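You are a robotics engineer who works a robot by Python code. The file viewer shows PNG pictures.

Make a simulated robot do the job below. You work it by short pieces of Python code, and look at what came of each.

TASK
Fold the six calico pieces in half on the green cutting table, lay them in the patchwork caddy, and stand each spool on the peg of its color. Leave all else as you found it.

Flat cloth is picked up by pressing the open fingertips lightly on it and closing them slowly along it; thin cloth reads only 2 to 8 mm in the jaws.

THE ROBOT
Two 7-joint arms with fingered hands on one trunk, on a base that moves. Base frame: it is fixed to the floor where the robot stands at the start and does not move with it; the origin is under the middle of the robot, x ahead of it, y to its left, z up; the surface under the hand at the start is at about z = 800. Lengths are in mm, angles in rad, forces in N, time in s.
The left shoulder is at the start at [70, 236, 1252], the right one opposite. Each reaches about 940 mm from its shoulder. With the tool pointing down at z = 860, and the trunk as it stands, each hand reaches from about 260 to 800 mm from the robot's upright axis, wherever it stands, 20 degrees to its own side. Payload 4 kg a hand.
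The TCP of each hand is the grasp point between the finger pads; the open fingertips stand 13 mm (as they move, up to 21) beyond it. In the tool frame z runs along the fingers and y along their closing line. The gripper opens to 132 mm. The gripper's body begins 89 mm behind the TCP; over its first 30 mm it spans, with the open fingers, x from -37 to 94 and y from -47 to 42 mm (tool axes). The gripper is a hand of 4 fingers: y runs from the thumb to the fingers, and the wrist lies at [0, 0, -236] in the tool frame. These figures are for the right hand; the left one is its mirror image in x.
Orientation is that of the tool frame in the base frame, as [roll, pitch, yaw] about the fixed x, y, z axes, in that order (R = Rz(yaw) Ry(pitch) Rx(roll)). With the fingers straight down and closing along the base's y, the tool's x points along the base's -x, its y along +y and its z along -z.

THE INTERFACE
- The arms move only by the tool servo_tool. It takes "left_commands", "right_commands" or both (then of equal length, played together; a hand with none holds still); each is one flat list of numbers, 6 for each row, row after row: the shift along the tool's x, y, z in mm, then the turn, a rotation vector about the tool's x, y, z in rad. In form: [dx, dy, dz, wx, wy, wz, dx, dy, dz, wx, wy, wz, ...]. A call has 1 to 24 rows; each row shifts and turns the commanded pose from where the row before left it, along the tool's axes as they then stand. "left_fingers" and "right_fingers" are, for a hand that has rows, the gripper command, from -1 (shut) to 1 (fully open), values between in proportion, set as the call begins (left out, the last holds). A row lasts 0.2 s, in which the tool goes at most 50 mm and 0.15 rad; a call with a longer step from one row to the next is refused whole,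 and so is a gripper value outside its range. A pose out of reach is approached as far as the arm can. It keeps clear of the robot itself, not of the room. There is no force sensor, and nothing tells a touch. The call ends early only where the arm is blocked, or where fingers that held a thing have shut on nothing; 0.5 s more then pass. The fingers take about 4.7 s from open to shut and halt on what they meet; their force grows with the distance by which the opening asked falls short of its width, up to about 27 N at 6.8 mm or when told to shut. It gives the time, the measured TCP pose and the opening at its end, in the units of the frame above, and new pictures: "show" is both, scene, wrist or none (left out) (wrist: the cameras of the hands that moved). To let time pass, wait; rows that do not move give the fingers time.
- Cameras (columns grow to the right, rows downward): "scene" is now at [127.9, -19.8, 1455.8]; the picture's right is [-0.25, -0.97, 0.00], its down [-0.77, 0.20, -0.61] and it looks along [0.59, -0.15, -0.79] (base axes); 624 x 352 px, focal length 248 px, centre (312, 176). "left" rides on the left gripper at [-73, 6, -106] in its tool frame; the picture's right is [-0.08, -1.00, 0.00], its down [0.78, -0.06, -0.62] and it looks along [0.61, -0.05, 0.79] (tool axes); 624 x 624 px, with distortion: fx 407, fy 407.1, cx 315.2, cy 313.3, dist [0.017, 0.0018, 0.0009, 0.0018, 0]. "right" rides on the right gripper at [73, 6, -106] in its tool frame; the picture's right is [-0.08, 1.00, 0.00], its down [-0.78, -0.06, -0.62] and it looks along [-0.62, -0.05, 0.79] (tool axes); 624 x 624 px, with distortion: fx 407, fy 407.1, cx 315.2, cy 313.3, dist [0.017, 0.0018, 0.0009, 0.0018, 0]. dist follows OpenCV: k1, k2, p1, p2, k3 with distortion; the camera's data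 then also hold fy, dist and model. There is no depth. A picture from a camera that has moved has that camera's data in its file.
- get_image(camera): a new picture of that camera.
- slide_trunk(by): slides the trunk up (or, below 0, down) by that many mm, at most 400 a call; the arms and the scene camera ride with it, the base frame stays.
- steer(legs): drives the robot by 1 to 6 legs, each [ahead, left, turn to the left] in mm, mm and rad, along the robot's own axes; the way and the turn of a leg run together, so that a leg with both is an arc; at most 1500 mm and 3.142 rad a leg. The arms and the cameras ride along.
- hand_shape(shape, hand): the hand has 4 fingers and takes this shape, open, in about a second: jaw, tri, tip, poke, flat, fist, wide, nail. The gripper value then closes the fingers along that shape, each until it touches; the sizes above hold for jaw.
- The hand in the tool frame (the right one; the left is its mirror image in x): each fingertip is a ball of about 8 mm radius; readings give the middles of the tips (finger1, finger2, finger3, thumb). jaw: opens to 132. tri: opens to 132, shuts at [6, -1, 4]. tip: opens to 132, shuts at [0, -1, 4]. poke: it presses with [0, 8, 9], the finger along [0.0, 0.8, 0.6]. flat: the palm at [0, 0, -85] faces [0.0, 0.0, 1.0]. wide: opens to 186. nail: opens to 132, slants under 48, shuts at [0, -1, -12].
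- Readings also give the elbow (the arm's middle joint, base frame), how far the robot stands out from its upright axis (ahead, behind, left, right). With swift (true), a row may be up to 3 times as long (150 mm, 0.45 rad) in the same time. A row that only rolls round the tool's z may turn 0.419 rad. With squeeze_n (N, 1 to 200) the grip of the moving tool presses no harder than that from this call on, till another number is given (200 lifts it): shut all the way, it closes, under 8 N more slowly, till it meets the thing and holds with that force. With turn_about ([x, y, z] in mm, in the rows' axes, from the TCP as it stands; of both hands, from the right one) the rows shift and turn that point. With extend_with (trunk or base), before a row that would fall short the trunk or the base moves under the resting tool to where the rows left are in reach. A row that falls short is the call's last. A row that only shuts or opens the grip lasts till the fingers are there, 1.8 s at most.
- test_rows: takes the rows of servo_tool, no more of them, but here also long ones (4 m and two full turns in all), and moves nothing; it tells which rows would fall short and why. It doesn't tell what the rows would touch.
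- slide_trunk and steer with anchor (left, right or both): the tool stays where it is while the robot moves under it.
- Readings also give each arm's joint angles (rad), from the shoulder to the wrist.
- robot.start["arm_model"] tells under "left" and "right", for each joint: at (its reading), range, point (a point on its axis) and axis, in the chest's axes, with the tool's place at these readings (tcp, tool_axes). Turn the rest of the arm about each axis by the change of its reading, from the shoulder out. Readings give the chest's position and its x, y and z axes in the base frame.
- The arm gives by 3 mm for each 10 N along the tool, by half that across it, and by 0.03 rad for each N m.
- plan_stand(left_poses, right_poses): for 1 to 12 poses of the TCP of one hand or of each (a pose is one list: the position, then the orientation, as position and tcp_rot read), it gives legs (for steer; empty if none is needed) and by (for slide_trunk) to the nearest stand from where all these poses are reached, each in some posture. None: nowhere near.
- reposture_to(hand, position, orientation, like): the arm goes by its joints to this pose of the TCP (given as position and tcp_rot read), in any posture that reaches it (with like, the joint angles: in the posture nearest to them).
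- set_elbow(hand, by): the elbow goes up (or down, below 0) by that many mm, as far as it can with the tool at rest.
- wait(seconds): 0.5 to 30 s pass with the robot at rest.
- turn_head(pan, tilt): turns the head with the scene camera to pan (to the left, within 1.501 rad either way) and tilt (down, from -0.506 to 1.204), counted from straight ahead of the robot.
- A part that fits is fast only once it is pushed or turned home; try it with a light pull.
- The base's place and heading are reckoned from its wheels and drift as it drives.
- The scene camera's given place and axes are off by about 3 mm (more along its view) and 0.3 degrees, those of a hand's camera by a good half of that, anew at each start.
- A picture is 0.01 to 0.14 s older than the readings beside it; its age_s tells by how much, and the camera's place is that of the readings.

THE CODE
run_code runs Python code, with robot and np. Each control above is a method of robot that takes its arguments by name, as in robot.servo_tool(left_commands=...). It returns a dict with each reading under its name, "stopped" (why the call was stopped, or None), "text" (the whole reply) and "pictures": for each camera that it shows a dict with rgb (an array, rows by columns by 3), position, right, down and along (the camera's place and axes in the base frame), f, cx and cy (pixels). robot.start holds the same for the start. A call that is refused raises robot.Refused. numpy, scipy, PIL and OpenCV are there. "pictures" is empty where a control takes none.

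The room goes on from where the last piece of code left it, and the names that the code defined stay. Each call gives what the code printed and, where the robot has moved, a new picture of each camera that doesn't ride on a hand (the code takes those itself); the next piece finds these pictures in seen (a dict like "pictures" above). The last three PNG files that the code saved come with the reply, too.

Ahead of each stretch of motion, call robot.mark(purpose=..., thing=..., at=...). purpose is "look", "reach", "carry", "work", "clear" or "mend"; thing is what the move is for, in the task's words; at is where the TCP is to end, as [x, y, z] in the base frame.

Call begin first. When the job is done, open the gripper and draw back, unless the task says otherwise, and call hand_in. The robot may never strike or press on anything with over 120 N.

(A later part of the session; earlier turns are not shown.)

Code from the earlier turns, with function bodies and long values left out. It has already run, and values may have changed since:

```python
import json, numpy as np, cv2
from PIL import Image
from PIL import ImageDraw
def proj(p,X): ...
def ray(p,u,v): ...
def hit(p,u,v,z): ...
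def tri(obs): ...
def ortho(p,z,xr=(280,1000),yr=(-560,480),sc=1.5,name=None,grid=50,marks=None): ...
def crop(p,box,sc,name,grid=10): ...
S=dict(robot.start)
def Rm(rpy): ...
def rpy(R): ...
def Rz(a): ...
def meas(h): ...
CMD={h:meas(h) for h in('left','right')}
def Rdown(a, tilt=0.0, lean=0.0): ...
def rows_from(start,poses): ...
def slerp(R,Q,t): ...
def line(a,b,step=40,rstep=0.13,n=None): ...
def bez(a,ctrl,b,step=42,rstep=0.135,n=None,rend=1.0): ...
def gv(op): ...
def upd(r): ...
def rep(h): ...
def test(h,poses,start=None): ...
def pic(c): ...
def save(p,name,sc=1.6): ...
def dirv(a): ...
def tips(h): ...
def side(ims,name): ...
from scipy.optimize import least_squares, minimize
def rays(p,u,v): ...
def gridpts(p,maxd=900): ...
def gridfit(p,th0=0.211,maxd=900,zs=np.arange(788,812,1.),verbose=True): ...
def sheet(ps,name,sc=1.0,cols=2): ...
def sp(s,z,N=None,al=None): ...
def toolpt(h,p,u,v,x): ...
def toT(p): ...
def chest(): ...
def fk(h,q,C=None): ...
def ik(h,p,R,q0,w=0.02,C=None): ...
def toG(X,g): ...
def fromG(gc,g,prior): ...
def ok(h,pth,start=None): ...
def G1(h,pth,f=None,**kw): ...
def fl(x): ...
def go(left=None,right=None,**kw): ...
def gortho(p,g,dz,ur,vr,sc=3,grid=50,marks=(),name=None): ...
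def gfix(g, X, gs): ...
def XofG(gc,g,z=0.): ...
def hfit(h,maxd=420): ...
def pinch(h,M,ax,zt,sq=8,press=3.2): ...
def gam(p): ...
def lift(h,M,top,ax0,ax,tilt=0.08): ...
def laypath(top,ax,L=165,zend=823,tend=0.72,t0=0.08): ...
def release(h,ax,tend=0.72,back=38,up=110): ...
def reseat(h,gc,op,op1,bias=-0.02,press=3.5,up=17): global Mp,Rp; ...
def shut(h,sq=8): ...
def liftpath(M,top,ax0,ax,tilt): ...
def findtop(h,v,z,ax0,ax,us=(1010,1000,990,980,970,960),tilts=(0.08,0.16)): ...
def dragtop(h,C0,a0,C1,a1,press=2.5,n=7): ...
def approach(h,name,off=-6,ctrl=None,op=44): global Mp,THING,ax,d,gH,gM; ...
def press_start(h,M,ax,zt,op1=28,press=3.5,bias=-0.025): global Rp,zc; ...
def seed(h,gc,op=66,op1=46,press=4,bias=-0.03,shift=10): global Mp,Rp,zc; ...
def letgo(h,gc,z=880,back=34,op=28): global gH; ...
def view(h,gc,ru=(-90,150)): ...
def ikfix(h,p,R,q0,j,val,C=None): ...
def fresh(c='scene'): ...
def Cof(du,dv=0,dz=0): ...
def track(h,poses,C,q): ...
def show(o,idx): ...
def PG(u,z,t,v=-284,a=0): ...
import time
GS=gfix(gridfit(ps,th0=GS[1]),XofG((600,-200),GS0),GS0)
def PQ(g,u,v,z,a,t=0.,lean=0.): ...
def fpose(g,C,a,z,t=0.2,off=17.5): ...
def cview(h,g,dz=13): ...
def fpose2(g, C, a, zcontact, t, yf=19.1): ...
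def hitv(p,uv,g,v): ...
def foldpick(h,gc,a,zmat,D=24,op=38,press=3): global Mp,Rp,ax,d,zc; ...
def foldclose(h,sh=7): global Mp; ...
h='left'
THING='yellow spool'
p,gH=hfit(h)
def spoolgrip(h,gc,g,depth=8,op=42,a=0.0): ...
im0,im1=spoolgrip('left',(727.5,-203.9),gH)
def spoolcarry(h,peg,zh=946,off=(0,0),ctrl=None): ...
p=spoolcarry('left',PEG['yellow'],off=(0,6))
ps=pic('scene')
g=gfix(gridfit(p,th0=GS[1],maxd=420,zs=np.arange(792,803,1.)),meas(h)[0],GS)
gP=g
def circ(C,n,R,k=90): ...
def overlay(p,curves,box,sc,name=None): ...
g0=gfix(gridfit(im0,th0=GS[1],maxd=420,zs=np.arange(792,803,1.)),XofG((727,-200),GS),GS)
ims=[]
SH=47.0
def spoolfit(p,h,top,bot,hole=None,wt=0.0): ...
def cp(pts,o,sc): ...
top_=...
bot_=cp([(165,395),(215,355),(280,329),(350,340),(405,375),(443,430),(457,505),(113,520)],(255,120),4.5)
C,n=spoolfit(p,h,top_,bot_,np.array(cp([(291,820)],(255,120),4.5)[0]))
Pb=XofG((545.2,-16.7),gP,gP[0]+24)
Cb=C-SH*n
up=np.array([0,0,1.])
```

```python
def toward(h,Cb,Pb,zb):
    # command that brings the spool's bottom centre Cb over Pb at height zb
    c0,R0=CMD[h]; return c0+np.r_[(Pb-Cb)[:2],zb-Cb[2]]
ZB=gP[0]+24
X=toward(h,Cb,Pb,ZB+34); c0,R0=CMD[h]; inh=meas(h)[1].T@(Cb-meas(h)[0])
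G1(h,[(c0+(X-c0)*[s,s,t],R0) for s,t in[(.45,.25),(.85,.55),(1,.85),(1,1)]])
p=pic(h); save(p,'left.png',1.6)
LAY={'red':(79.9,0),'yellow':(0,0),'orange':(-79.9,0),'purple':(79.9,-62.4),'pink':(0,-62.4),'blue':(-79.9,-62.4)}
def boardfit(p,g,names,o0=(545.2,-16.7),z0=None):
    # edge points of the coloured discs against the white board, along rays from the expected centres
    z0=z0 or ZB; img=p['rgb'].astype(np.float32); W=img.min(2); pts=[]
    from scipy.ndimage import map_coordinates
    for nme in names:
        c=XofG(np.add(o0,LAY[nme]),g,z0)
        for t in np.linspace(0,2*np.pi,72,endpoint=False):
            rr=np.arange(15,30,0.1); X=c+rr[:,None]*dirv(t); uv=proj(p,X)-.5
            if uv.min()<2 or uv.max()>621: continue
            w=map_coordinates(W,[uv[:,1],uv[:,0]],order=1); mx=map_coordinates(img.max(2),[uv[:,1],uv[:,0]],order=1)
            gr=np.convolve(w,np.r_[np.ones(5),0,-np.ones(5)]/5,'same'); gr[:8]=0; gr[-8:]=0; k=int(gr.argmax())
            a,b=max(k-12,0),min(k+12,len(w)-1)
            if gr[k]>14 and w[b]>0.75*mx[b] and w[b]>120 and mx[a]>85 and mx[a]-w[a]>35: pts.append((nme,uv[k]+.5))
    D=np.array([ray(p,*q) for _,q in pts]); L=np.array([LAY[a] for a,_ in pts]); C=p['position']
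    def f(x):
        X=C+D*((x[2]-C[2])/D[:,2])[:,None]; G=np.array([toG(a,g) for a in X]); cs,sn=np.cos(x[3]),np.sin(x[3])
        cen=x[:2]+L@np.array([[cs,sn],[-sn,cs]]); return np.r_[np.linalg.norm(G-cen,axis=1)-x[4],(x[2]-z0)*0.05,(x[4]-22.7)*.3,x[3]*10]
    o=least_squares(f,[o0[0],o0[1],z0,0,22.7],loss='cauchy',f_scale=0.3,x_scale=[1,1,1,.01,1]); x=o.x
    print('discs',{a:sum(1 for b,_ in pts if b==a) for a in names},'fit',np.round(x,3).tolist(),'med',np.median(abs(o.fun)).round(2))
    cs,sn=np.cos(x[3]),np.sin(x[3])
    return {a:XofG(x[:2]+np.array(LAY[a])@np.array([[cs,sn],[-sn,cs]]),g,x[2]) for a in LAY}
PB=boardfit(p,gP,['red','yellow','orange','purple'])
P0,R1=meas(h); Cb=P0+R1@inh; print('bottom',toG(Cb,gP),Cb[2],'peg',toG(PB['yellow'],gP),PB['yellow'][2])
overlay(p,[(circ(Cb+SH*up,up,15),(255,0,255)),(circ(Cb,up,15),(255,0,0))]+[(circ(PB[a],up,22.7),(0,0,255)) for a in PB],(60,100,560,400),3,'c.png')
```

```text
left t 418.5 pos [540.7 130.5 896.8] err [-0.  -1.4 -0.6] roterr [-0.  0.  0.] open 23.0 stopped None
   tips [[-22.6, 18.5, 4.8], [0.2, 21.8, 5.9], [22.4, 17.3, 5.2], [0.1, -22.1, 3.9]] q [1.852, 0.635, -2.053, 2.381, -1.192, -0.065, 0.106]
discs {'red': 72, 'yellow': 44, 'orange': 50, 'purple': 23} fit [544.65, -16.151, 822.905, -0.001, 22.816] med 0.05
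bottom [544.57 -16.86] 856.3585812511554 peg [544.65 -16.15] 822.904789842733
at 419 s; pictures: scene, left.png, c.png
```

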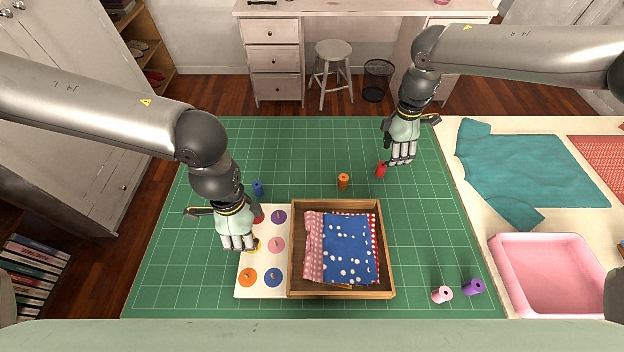

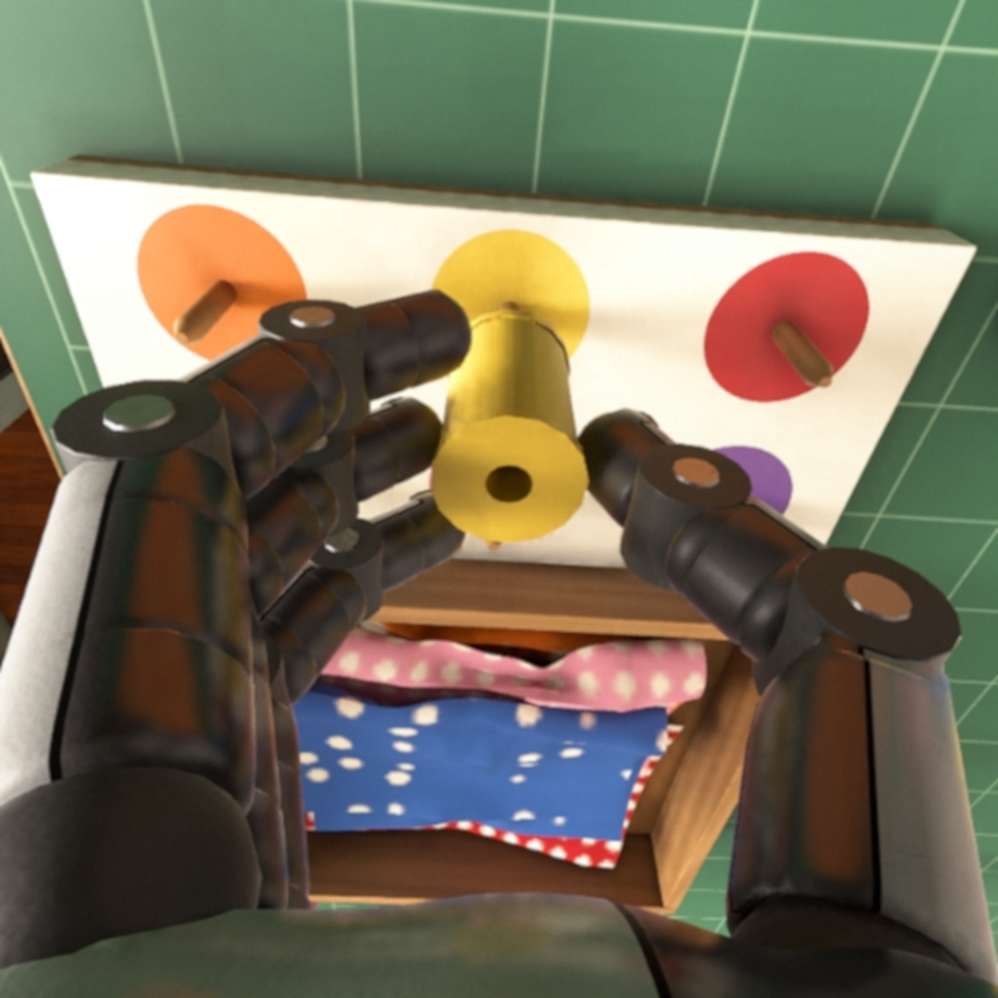

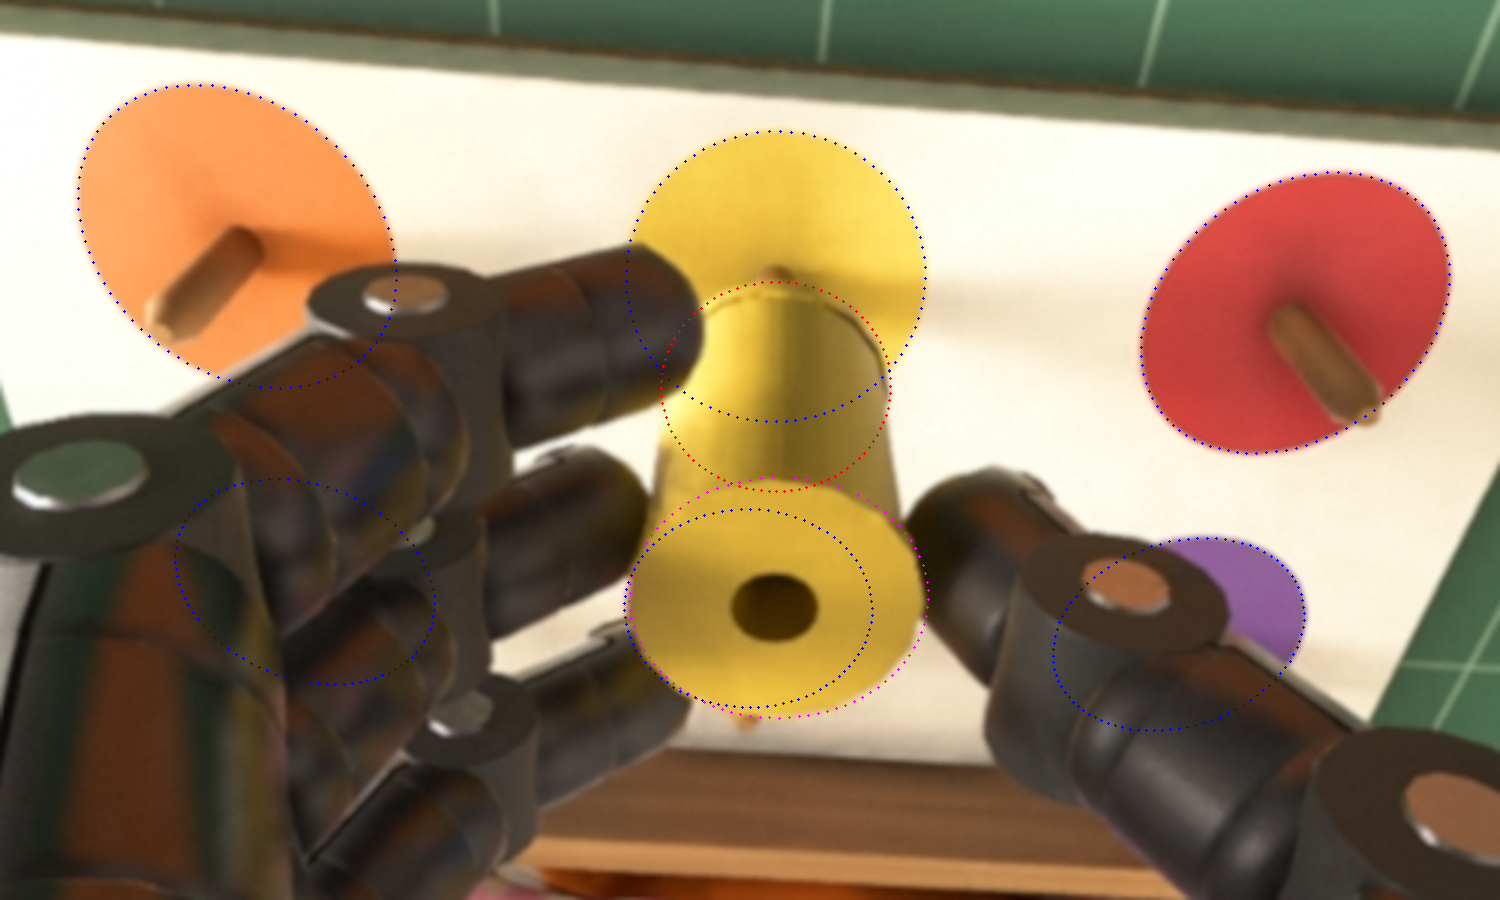

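```python
def seat(h,Cb,Pb,n=(.12,.3,.55,.8,.95,1)):
    X=toward(h,Cb,Pb,Pb[2]+0.3); c0,R0=CMD[h]
    G1(h,[(c0+(X-c0)*[1,1,t],R0) for t in n]); p=pic(h)
    P0,R1=meas(h); C2=P0+R1@inh
    overlay(p,[(circ(C2+SH*up,up,15),(255,0,255)),(circ(C2,up,15),(255,0,0)),(circ(Pb,up,22.7),(0,0,255))],(160,100,480,400),3.3,'c.png'); return p
p=seat(h,Cb,PB['yellow'])
```

```text
left t 420.2 pos [541.1 131.  864. ] err [ 0.5 -1.6 -0.3] roterr [-0.  0.  0.] open 24.0 stopped None
   tips [[-22.6, 18.5, 4.8], [0.0, 21.3, 6.0], [22.4, 17.3, 5.2], [0.1, -22.1, 3.9]] q [1.78, 0.614, -2.108, 2.332, -1.148, -0.152, 0.066]
at 420 s; pictures: scene, c.png
```

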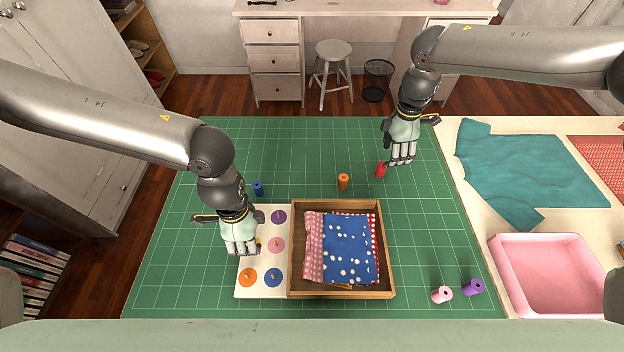

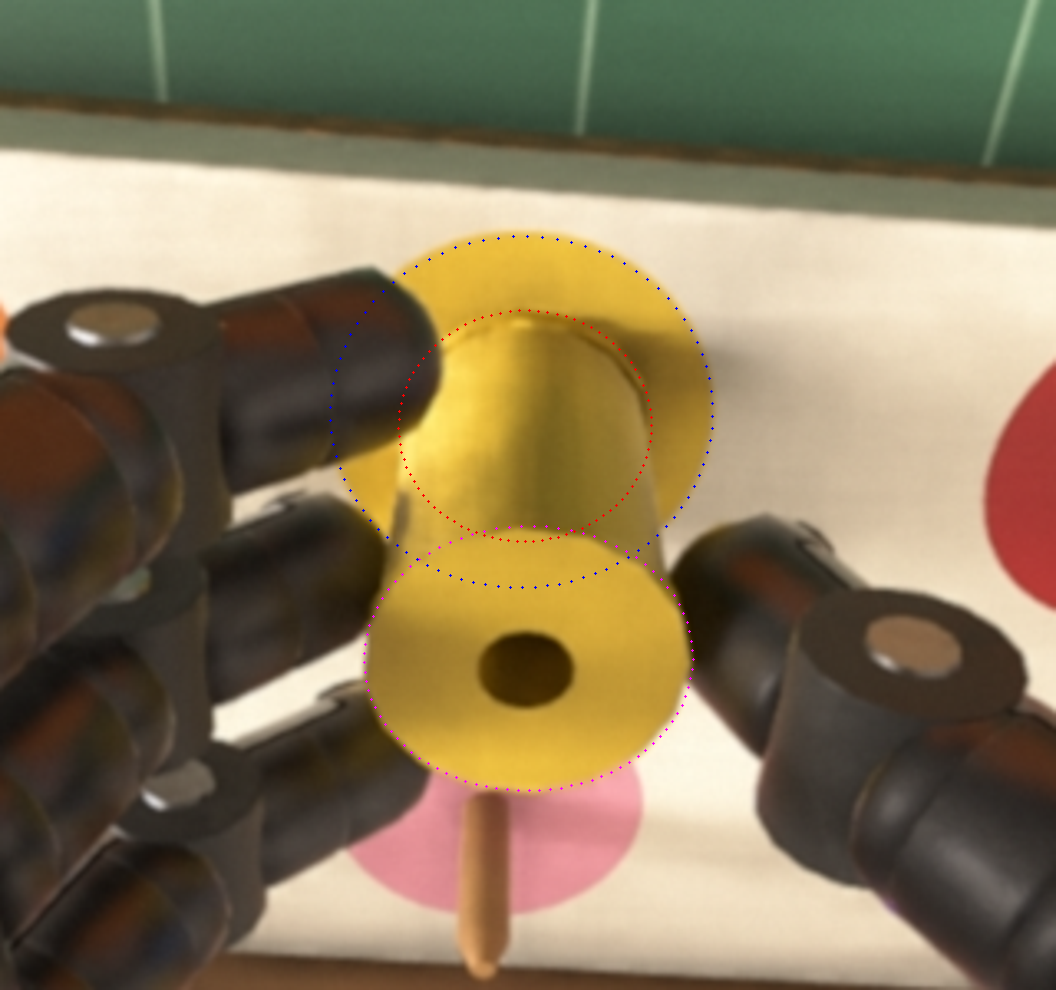

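```python
def spoolrelease(h,op=42,up=30):
    c0,R0=CMD[h]; robot.mark(purpose='clear',thing=THING,at=fl(c0+[0,0,up]))
    go(**{h:[(c0,R0)],h[0]+'f':op},quiet=True); im=pic(h)
    return im,[(c0+[0,0,10],R0),(c0+[0,0,up],R0)]
imr,pth=spoolrelease(h)
THING='orange spool'; B=PQ(gH,742,-262,886,0.0)
pth+=bez(pth[-1],[pth[-1][0]+[0,0,50],XofG((700,-215),gH,935)],B,step=34)
print([(toG(a,GS).round().tolist(),round(a[2])) for a,_ in pth])
robot.mark(purpose='reach',thing=THING,at=fl(XofG((744,-265),gH,839)))
G1(h,pth); p,gH=hfit(h); sheet([imr,p],'left.png',1.3)
tg=[toG(t,gH) for t in tips(h)]; print(toG(meas(h)[0],gH))
gortho(p,gH,SH,(700,790),(-310,-220),7,marks=tg,grid=10,name='o1.png')
```

```text
[([544.0, -12.0], 874), ([544.0, -12.0], 894), ([558.0, -30.0], 916), ([578.0, -55.0], 924), ([599.0, -81.0], 927), ([620.0, -107.0], 928), ([641.0, -132.0], 926), ([662.0, -158.0], 923), ([683.0, -184.0], 918), ([704.0, -209.0], 912), ([724.0, -233.0], 902), ([744.0, -255.0], 886)]
left t 424.6 pos [790.2 -61.2 885.9] err [ 0.5 -2.1 -0.1] roterr [-0.    0.01 -0.01] open 41.5 stopped None
   tips [[-23.4, 28.7, 4.8], [0.0, 29.0, 6.0], [22.6, 28.6, 4.7], [-0.1, -30.9, 4.4]] q [1.74, -0.176, -2.051, 1.155, -1.161, 0.356, -0.206]
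n 7737 z,th,u0,v0 [797.92   0.24  12.03  20.37] med res 0.38
[ 742.13 -264.09]
at 425 s; pictures: scene, left.png, o1.png
```

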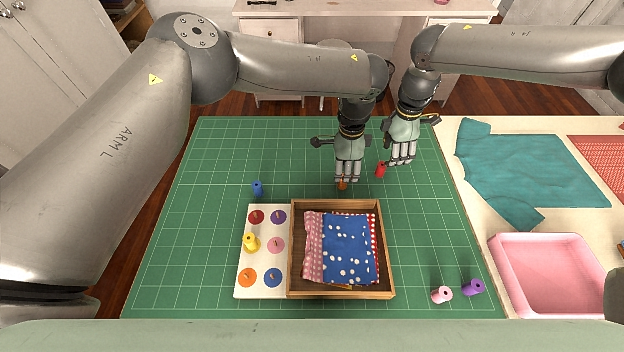

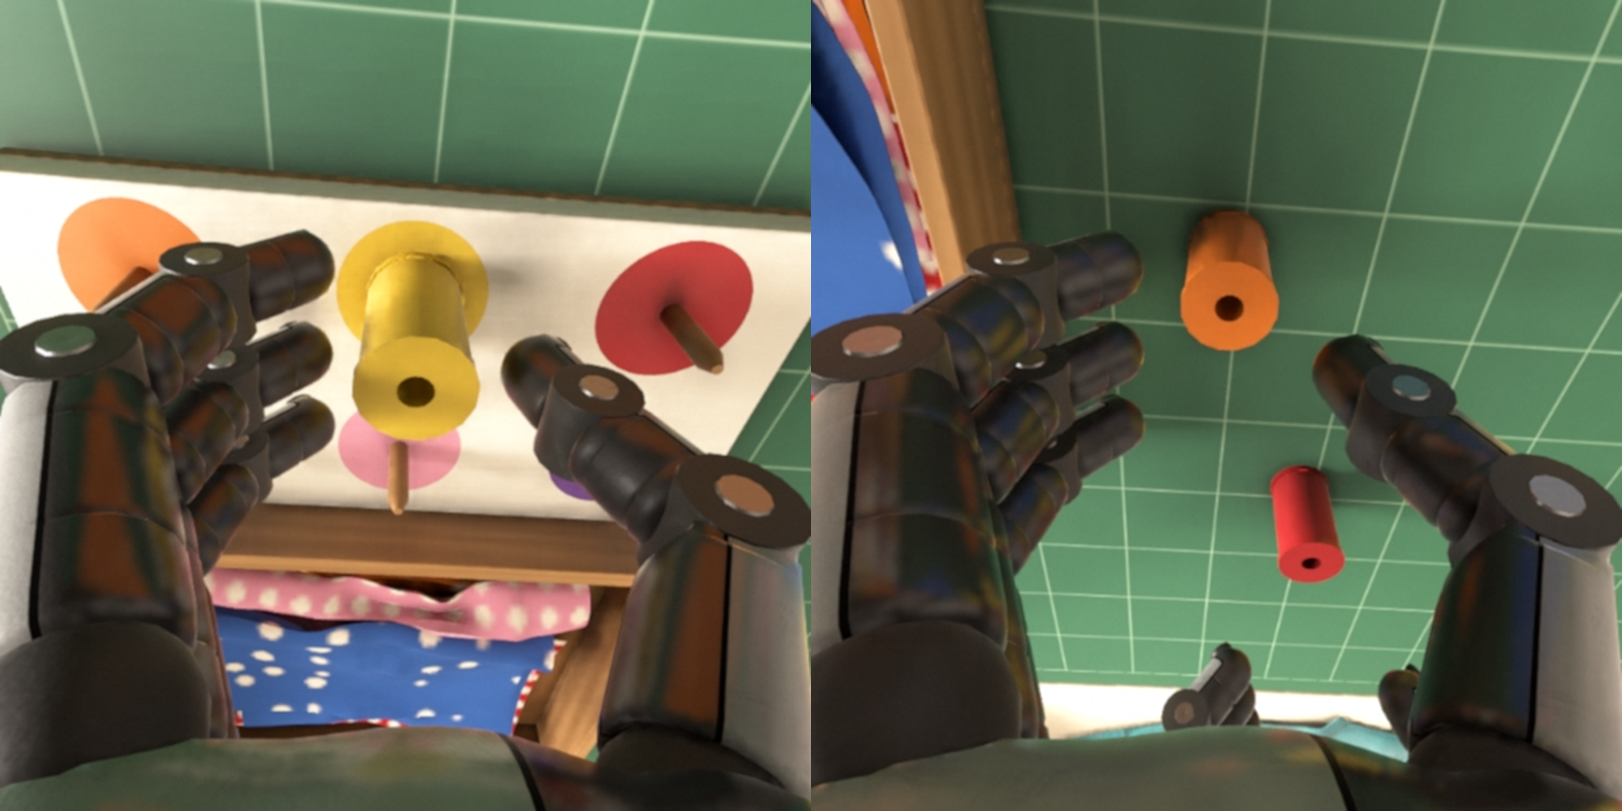

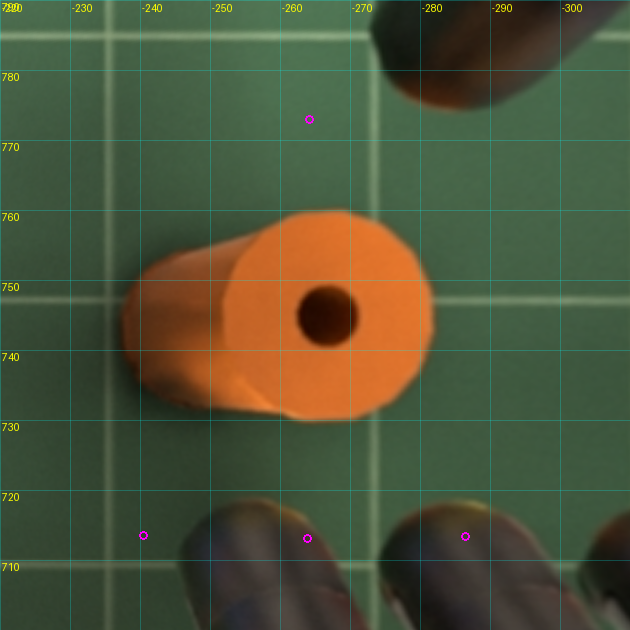

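```python
im0,im1=spoolgrip('left',(744.3,-266.3),gH)
```

```text
left t 428.2 pos [792.7 -62.4 838.8] err [ 0.3 -1.7 -0.1] roterr [0. 0. 0.] open 25.5 stopped None
   tips [[-23.0, 16.0, 2.9], [-0.6, 23.8, 4.5], [23.3, 16.9, 4.2], [0.1, -20.0, 1.9]] q [1.649, -0.208, -2.1, 1.084, -1.112, 0.312, -0.218]
at 428 s; pictures: scene, left.png
```

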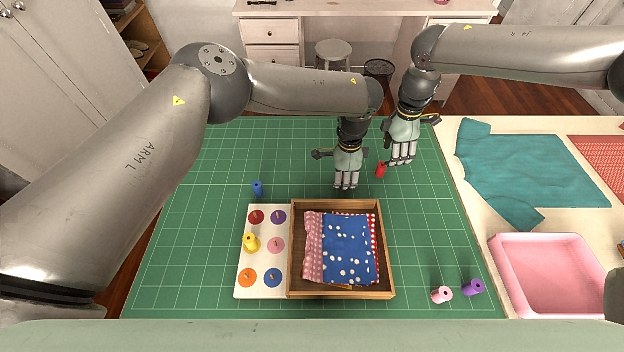

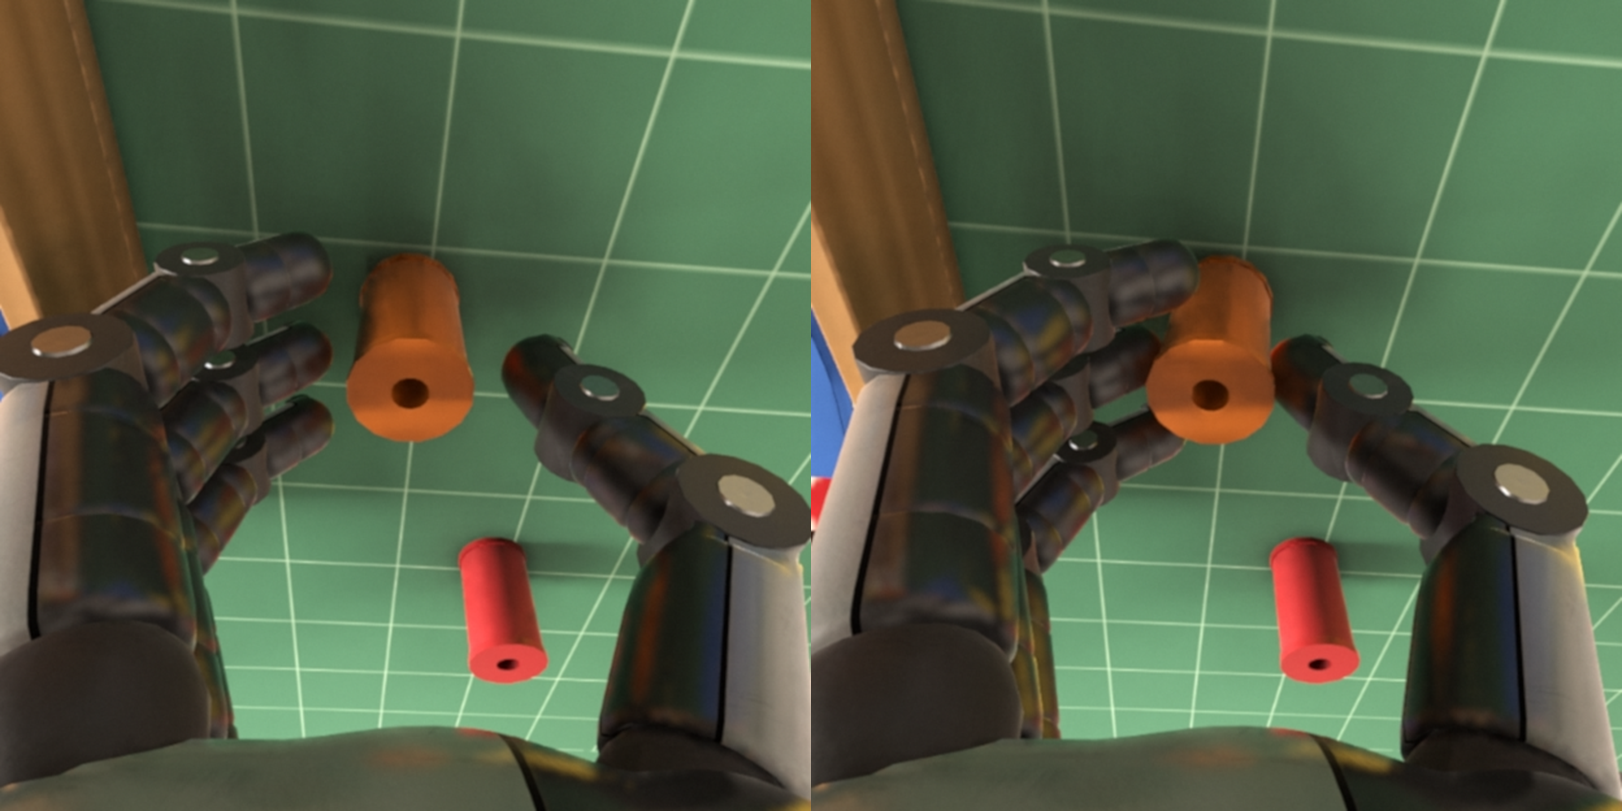

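```python
X=XofG((464.2,-11.6),GS,905)
robot.mark(purpose='carry',thing=THING,at=fl(np.r_[X[:2],864]))
r=robot.slide_trunk(by=110,anchor='right'); upd(r); print(r['stopped'],S['chest position'],S['left_position'],S['right_position'])
for hh in('left','right'): CMD[hh]=meas(hh)
pth=bez(CMD[h],[XofG((600,-135),GS,955),XofG((466,-20),GS,965)],(X,Rdown(GS[1])),step=34)
print([(toG(a,GS).round().tolist(),round(a[2])) for a,_ in pth])
o=track(h,pth,chest(),np.array(S['left_joint angles'])); show(o,[0,6,len(pth)-2,len(pth)-1])
G1(h,pth); time.sleep(0.3); p=pic(h); save(p,'left.png',1.6); crop(p,(255,170,385,350),5,'c.png')
```

```text
None [238.0, -104.3, 1357.3] [793.2, -62.7, 948.4] [864.1, -192.8, 904.0]
[([721.0, -238.0], 950), ([696.0, -217.0], 951), ([671.0, -196.0], 952), ([647.0, -174.0], 953), ([622.0, -153.0], 953), ([597.0, -132.0], 953), ([572.0, -110.0], 953), ([547.0, -89.0], 951), ([523.0, -67.0], 948), ([499.0, -46.0], 942), ([477.0, -25.0], 931), ([464.0, -12.0], 905)]
   0 [ 1.68 -0.12 -2.08  1.27 -1.1   0.25 -0.14] 0.0 0.0 elbow [602.  -6.] 1379
   6 [ 1.74  0.29 -2.08  2.09 -1.09 -0.08  0.17] 0.0 0.0 elbow [599. 137.] 1400
   10 [ 1.69  0.49 -2.23  2.43 -1.07 -0.36  0.24] 0.0 0.0 elbow [579. 203.] 1377
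   11 [ 1.62  0.52 -2.28  2.41 -1.04 -0.46  0.18] 0.0 0.0 elbow [574. 214.] 1354
left t 434.0 pos [463.4 116.5 903.8] err [ 0.6  1.2 -1.2] roterr [-0.  0.  0.] open 24.5 stopped None
   tips [[-23.1, 18.9, 5.2], [0.3, 22.0, 5.7], [22.8, 19.2, 4.7], [0.1, -22.8, 2.9]] q [1.531, 0.574, -2.185, 2.403, -1.136, -0.483, 0.161]
at 434 s; pictures: scene, left.png, c.png
```

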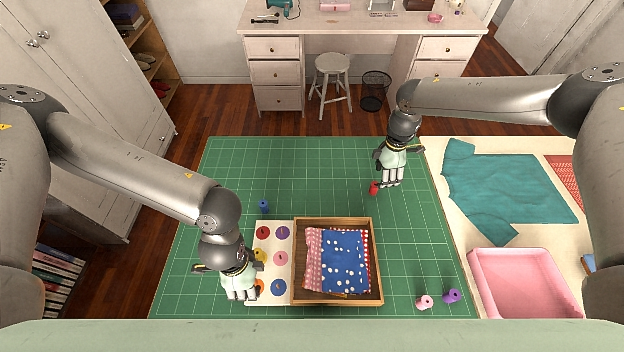

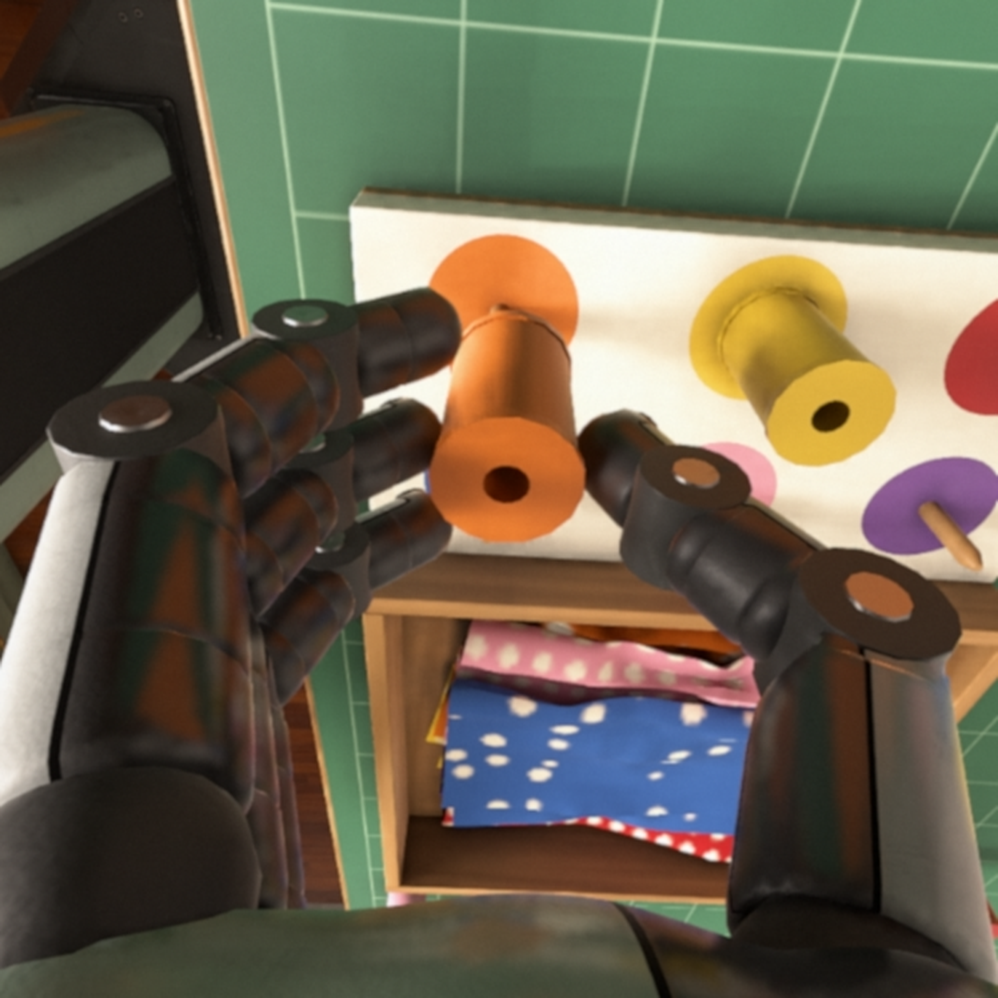

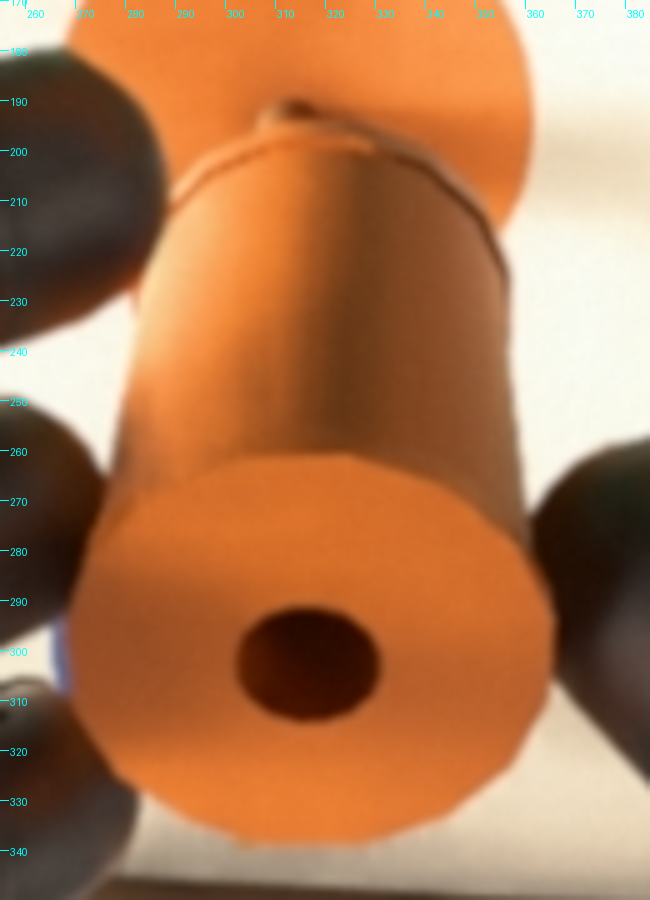

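```python
def aim(p,h,name,top,bot,hole,discs,o=(255,170),sc=5,g=None):
    global inh,Cb,PB,nS
    g=gP if g is None else g
    C,nS=spoolfit(p,h,cp(top,o,sc),cp(bot,o,sc),np.array(cp([hole],o,sc)[0]))
    P0,R1=meas(h); Cb=C-SH*nS; inh=R1.T@(Cb-P0)
    PB=boardfit(p,g,discs); print('bottom',toG(Cb,g),Cb[2],'peg',toG(PB[name],g),PB[name][2])
    overlay(p,[(circ(C,nS,15),(255,0,255)),(circ(Cb,nS,15),(0,255,255))]+[(circ(PB[a],up,22.7),(0,0,255)) for a in PB]+[(circ(PB[name],up,3,24),(0,255,0))],(30,100,600,400),2.7,'c.png')
aim(p,h,'orange',[(68,625),(88,548),(252,457),(345,454),(440,484),(515,542),(556,625),(548,700),(510,768),(445,817),(355,844),(255,845),(185,820),(115,773),(70,700)],
    [(170,188),(220,147),(290,121),(350,122),(420,145),(478,195),(510,270),(132,305)],(308,664),['orange','yellow','purple','red','pink'])
```

```text
res 0.34 top in tool [ 0.2 -0.8 -6.5] bottom in tool [-0.3 -2.  40.5] tilt u,v [-0.025, -0.011]
discs {'orange': 43, 'yellow': 52, 'purple': 49, 'red': 22, 'pink': 9} fit [544.429, -14.982, 823.016, 0.002, 22.787] med 0.09
bottom [466.66 -12.33] 863.3100202133814 peg [464.53 -15.18] 823.0158791505105
at 434 s; pictures: c.png
```

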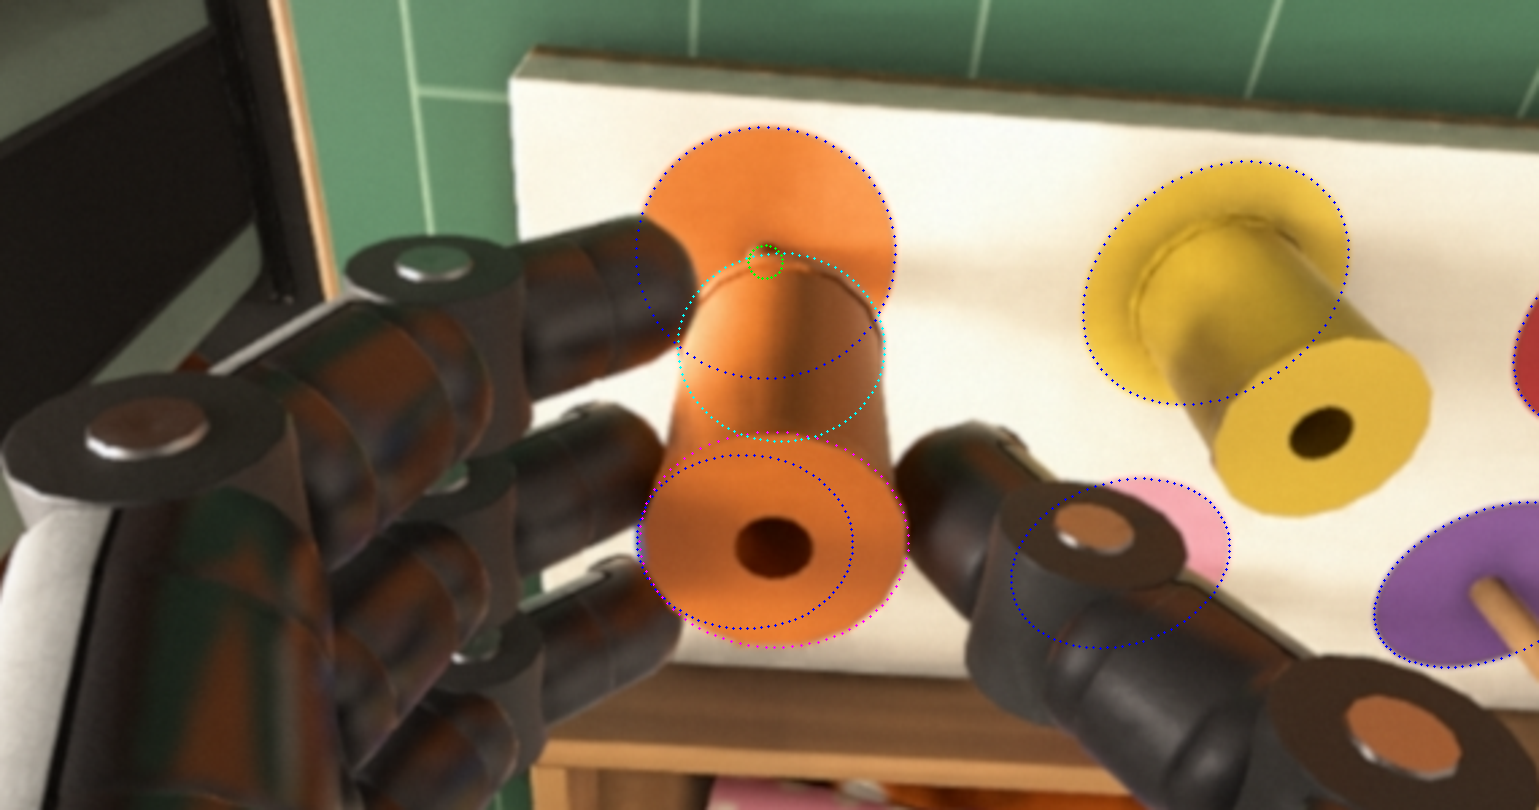

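```python
def seat2(h,name):
    global Cb
    Pb=PB[name]; X=toward(h,Cb,Pb,Pb[2]+33.5); c0,R0=CMD[h]
    G1(h,[(c0+(X-c0)*[s,s,t],R0) for s,t in[(.7,.45),(1,1)]],quiet=True)
    P0,R1=meas(h); Cb=P0+R1@inh; e=(Pb-Cb)[:2]; print('left over',e)
    if np.linalg.norm(e)>2.2: raise RuntimeError('check')
    X=toward(h,Cb,Pb,Pb[2]-0.2); c0,R0=CMD[h]
    G1(h,[(c0+(X-c0)*[1,1,t],R0) for t in(.1,.28,.54,.8,.95,1)]); p=pic(h)
    P0,R1=meas(h); C2=P0+R1@inh
    overlay(p,[(circ(C2+SH*nS,nS,15),(255,0,255)),(circ(C2,nS,15),(0,255,255)),(circ(Pb,up,22.7),(0,0,255))],(160,100,480,400),3.3,'c.png'); return p
p=seat2(h,'orange')
```

```text
left over [-0.22  0.54]
left t 436.5 pos [461.5 114.  864.1] err [0.3 1.4 0.2] roterr [0. 0. 0.] open 24.5 stopped None
   tips [[-23.1, 18.9, 5.2], [0.3, 22.0, 5.7], [22.8, 19.2, 4.7], [0.1, -22.8, 2.9]] q [1.41, 0.572, -2.192, 2.304, -1.094, -0.564, 0.065]
at 437 s; pictures: scene, c.png
```

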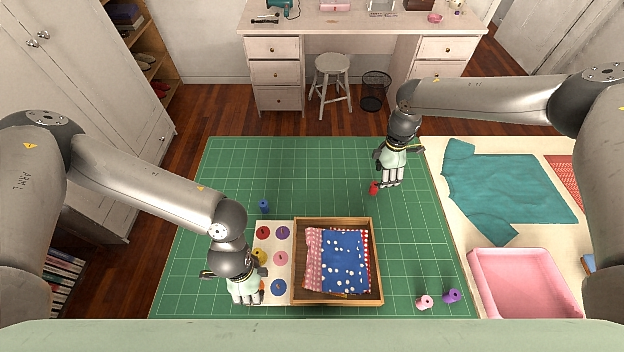

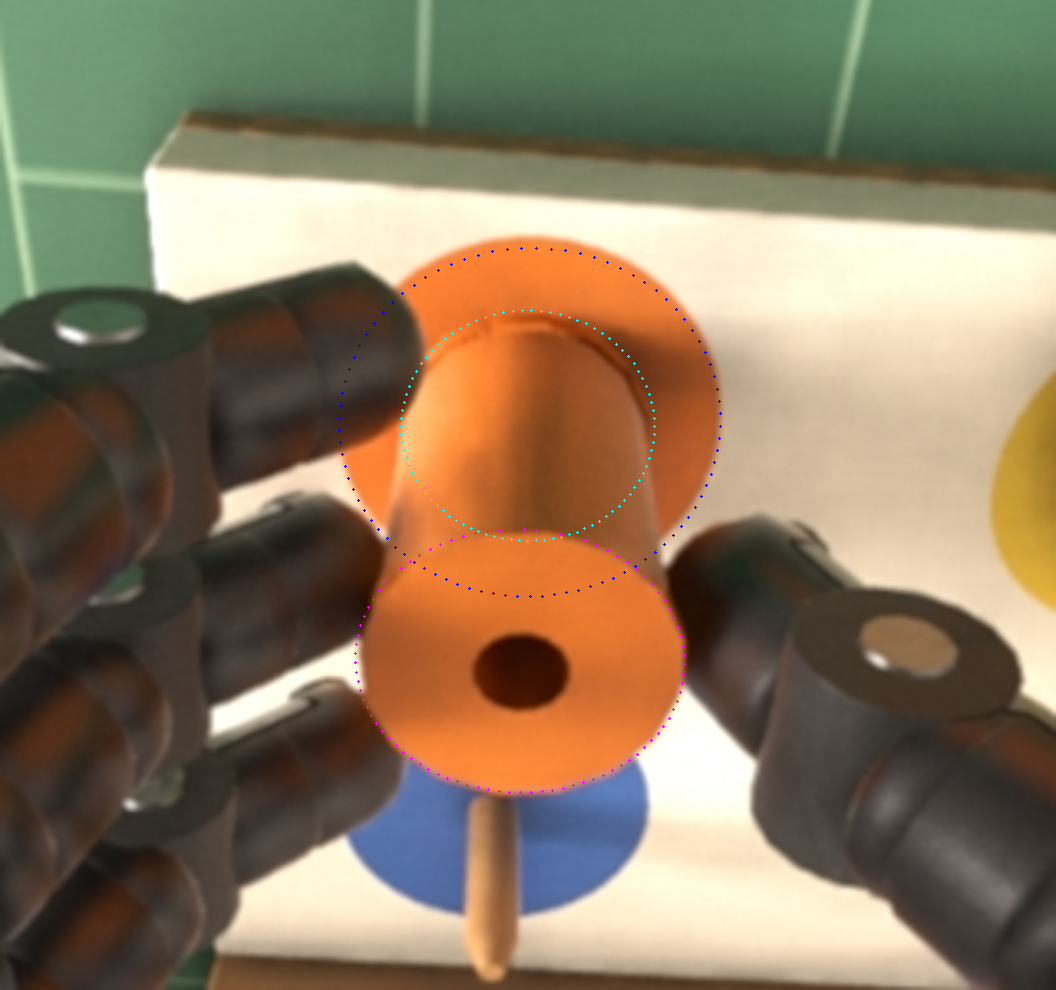

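```python
imr,pth=spoolrelease(h)
THING='blue spool'; B=PQ(GS,716,0,886,0.0)
pth+=bez(pth[-1],[pth[-1][0]+[0,0,35],XofG((690,-2),GS,925)],B,step=34)
print([(toG(a,GS).round().tolist(),round(a[2])) for a,_ in pth])
robot.mark(purpose='reach',thing=THING,at=fl(XofG((717,-1),GS,839)))
G1(h,pth); p,gH=hfit(h); sheet([imr,p],'left.png',1.3)
tg=[toG(t,gH) for t in tips(h)]; print(toG(meas(h)[0],gH))
gortho(p,gH,SH,(670,760),(-50,40),7,marks=tg,grid=10,name='o1.png')
```

```text
[([462.0, -14.0], 874), ([462.0, -14.0], 894), ([489.0, -12.0], 911), ([522.0, -11.0], 916), ([555.0, -9.0], 918), ([589.0, -7.0], 917), ([622.0, -5.0], 915), ([655.0, -4.0], 911), ([688.0, -2.0], 903), ([716.0, -0.0], 886)]
left t 440.5 pos [706.  183.1 886.1] err [ 0.4 -0.1  0.1] roterr [-0.  0.  0.] open 40.5 stopped None
   tips [[-23.1, 29.4, 5.5], [0.4, 29.1, 6.0], [23.1, 28.6, 6.5], [0.1, -30.5, 3.9]] q [1.564, 0.497, -2.079, 1.6, -1.059, -0.021, -0.471]
n 7440 z,th,u0,v0 [797.55   0.23  11.83  21.83] med res 0.43
[717.38  -7.53]
at 441 s; pictures: scene, left.png, o1.png
```

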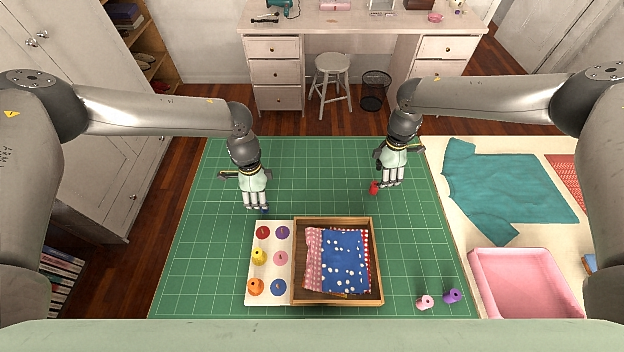

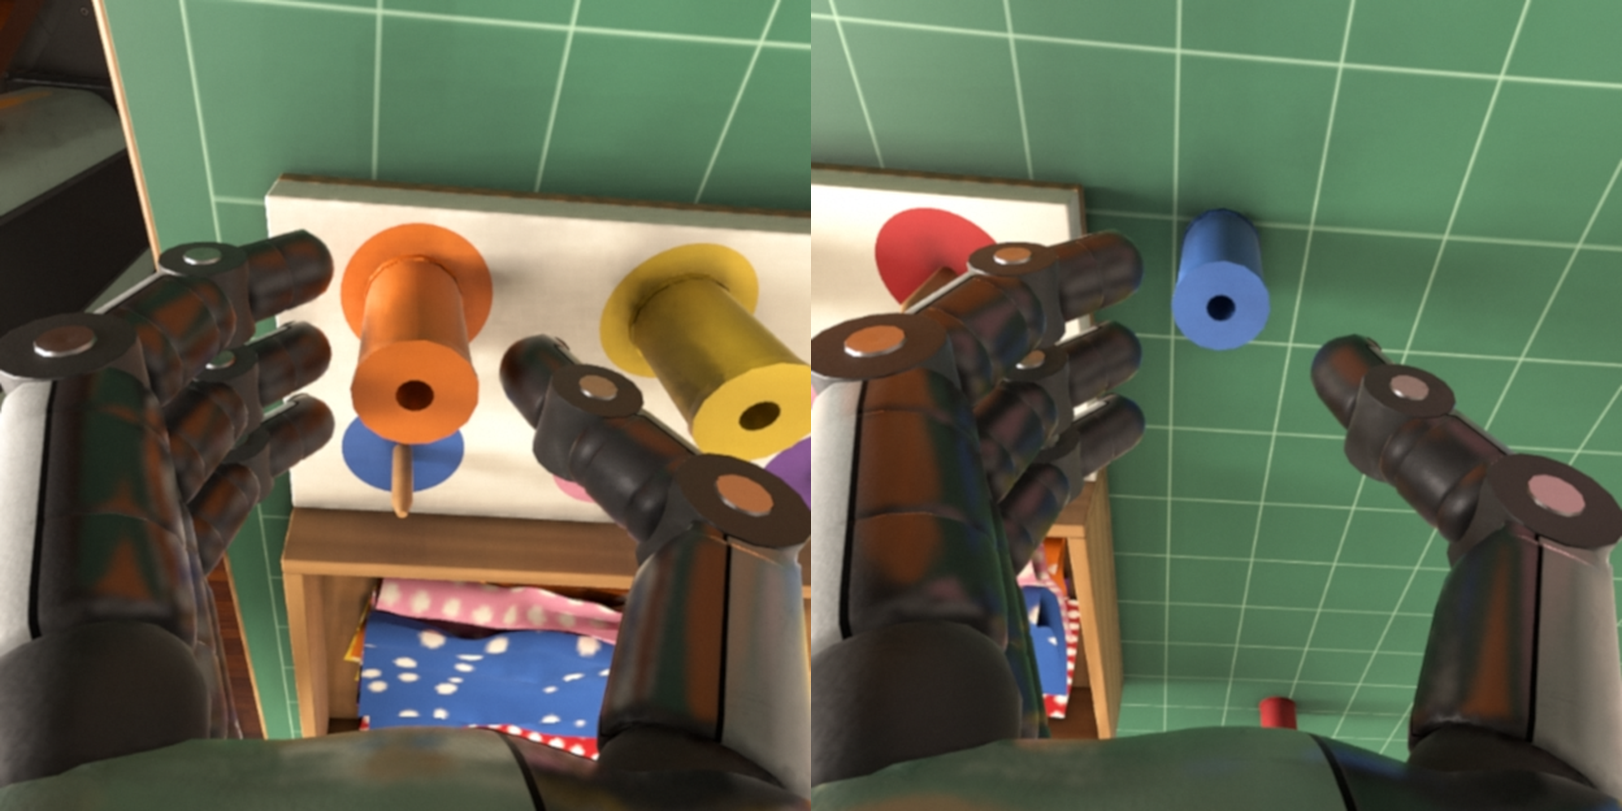

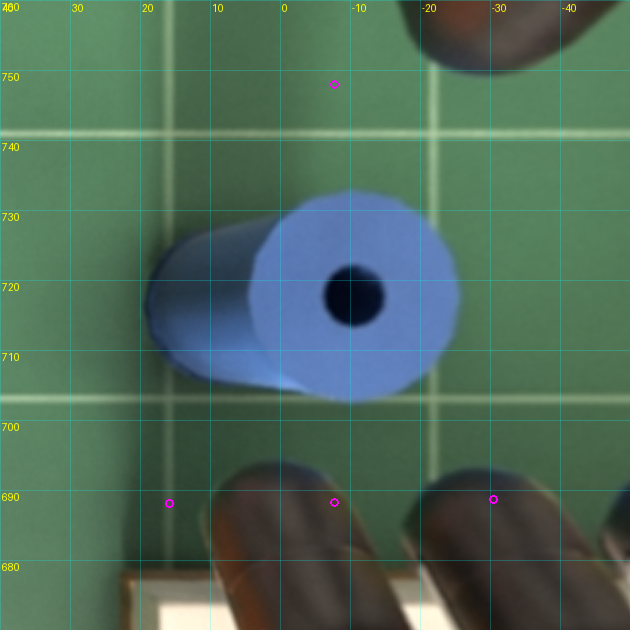

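```python
im0,im1=spoolgrip('left',(717.2,-10.0),gH)
```

```text
left t 443.1 pos [706.4 180.5 838.2] err [ 0.4 -0.3 -0.3] roterr [ 0.    0.   -0.01] open 23.8 stopped None
   tips [[-23.4, 18.8, 4.5], [0.3, 22.1, 5.8], [23.4, 17.9, 3.6], [0.5, -20.2, 2.7]] q [1.47, 0.454, -2.101, 1.501, -0.993, -0.054, -0.515]
at 443 s; pictures: scene, left.png
```

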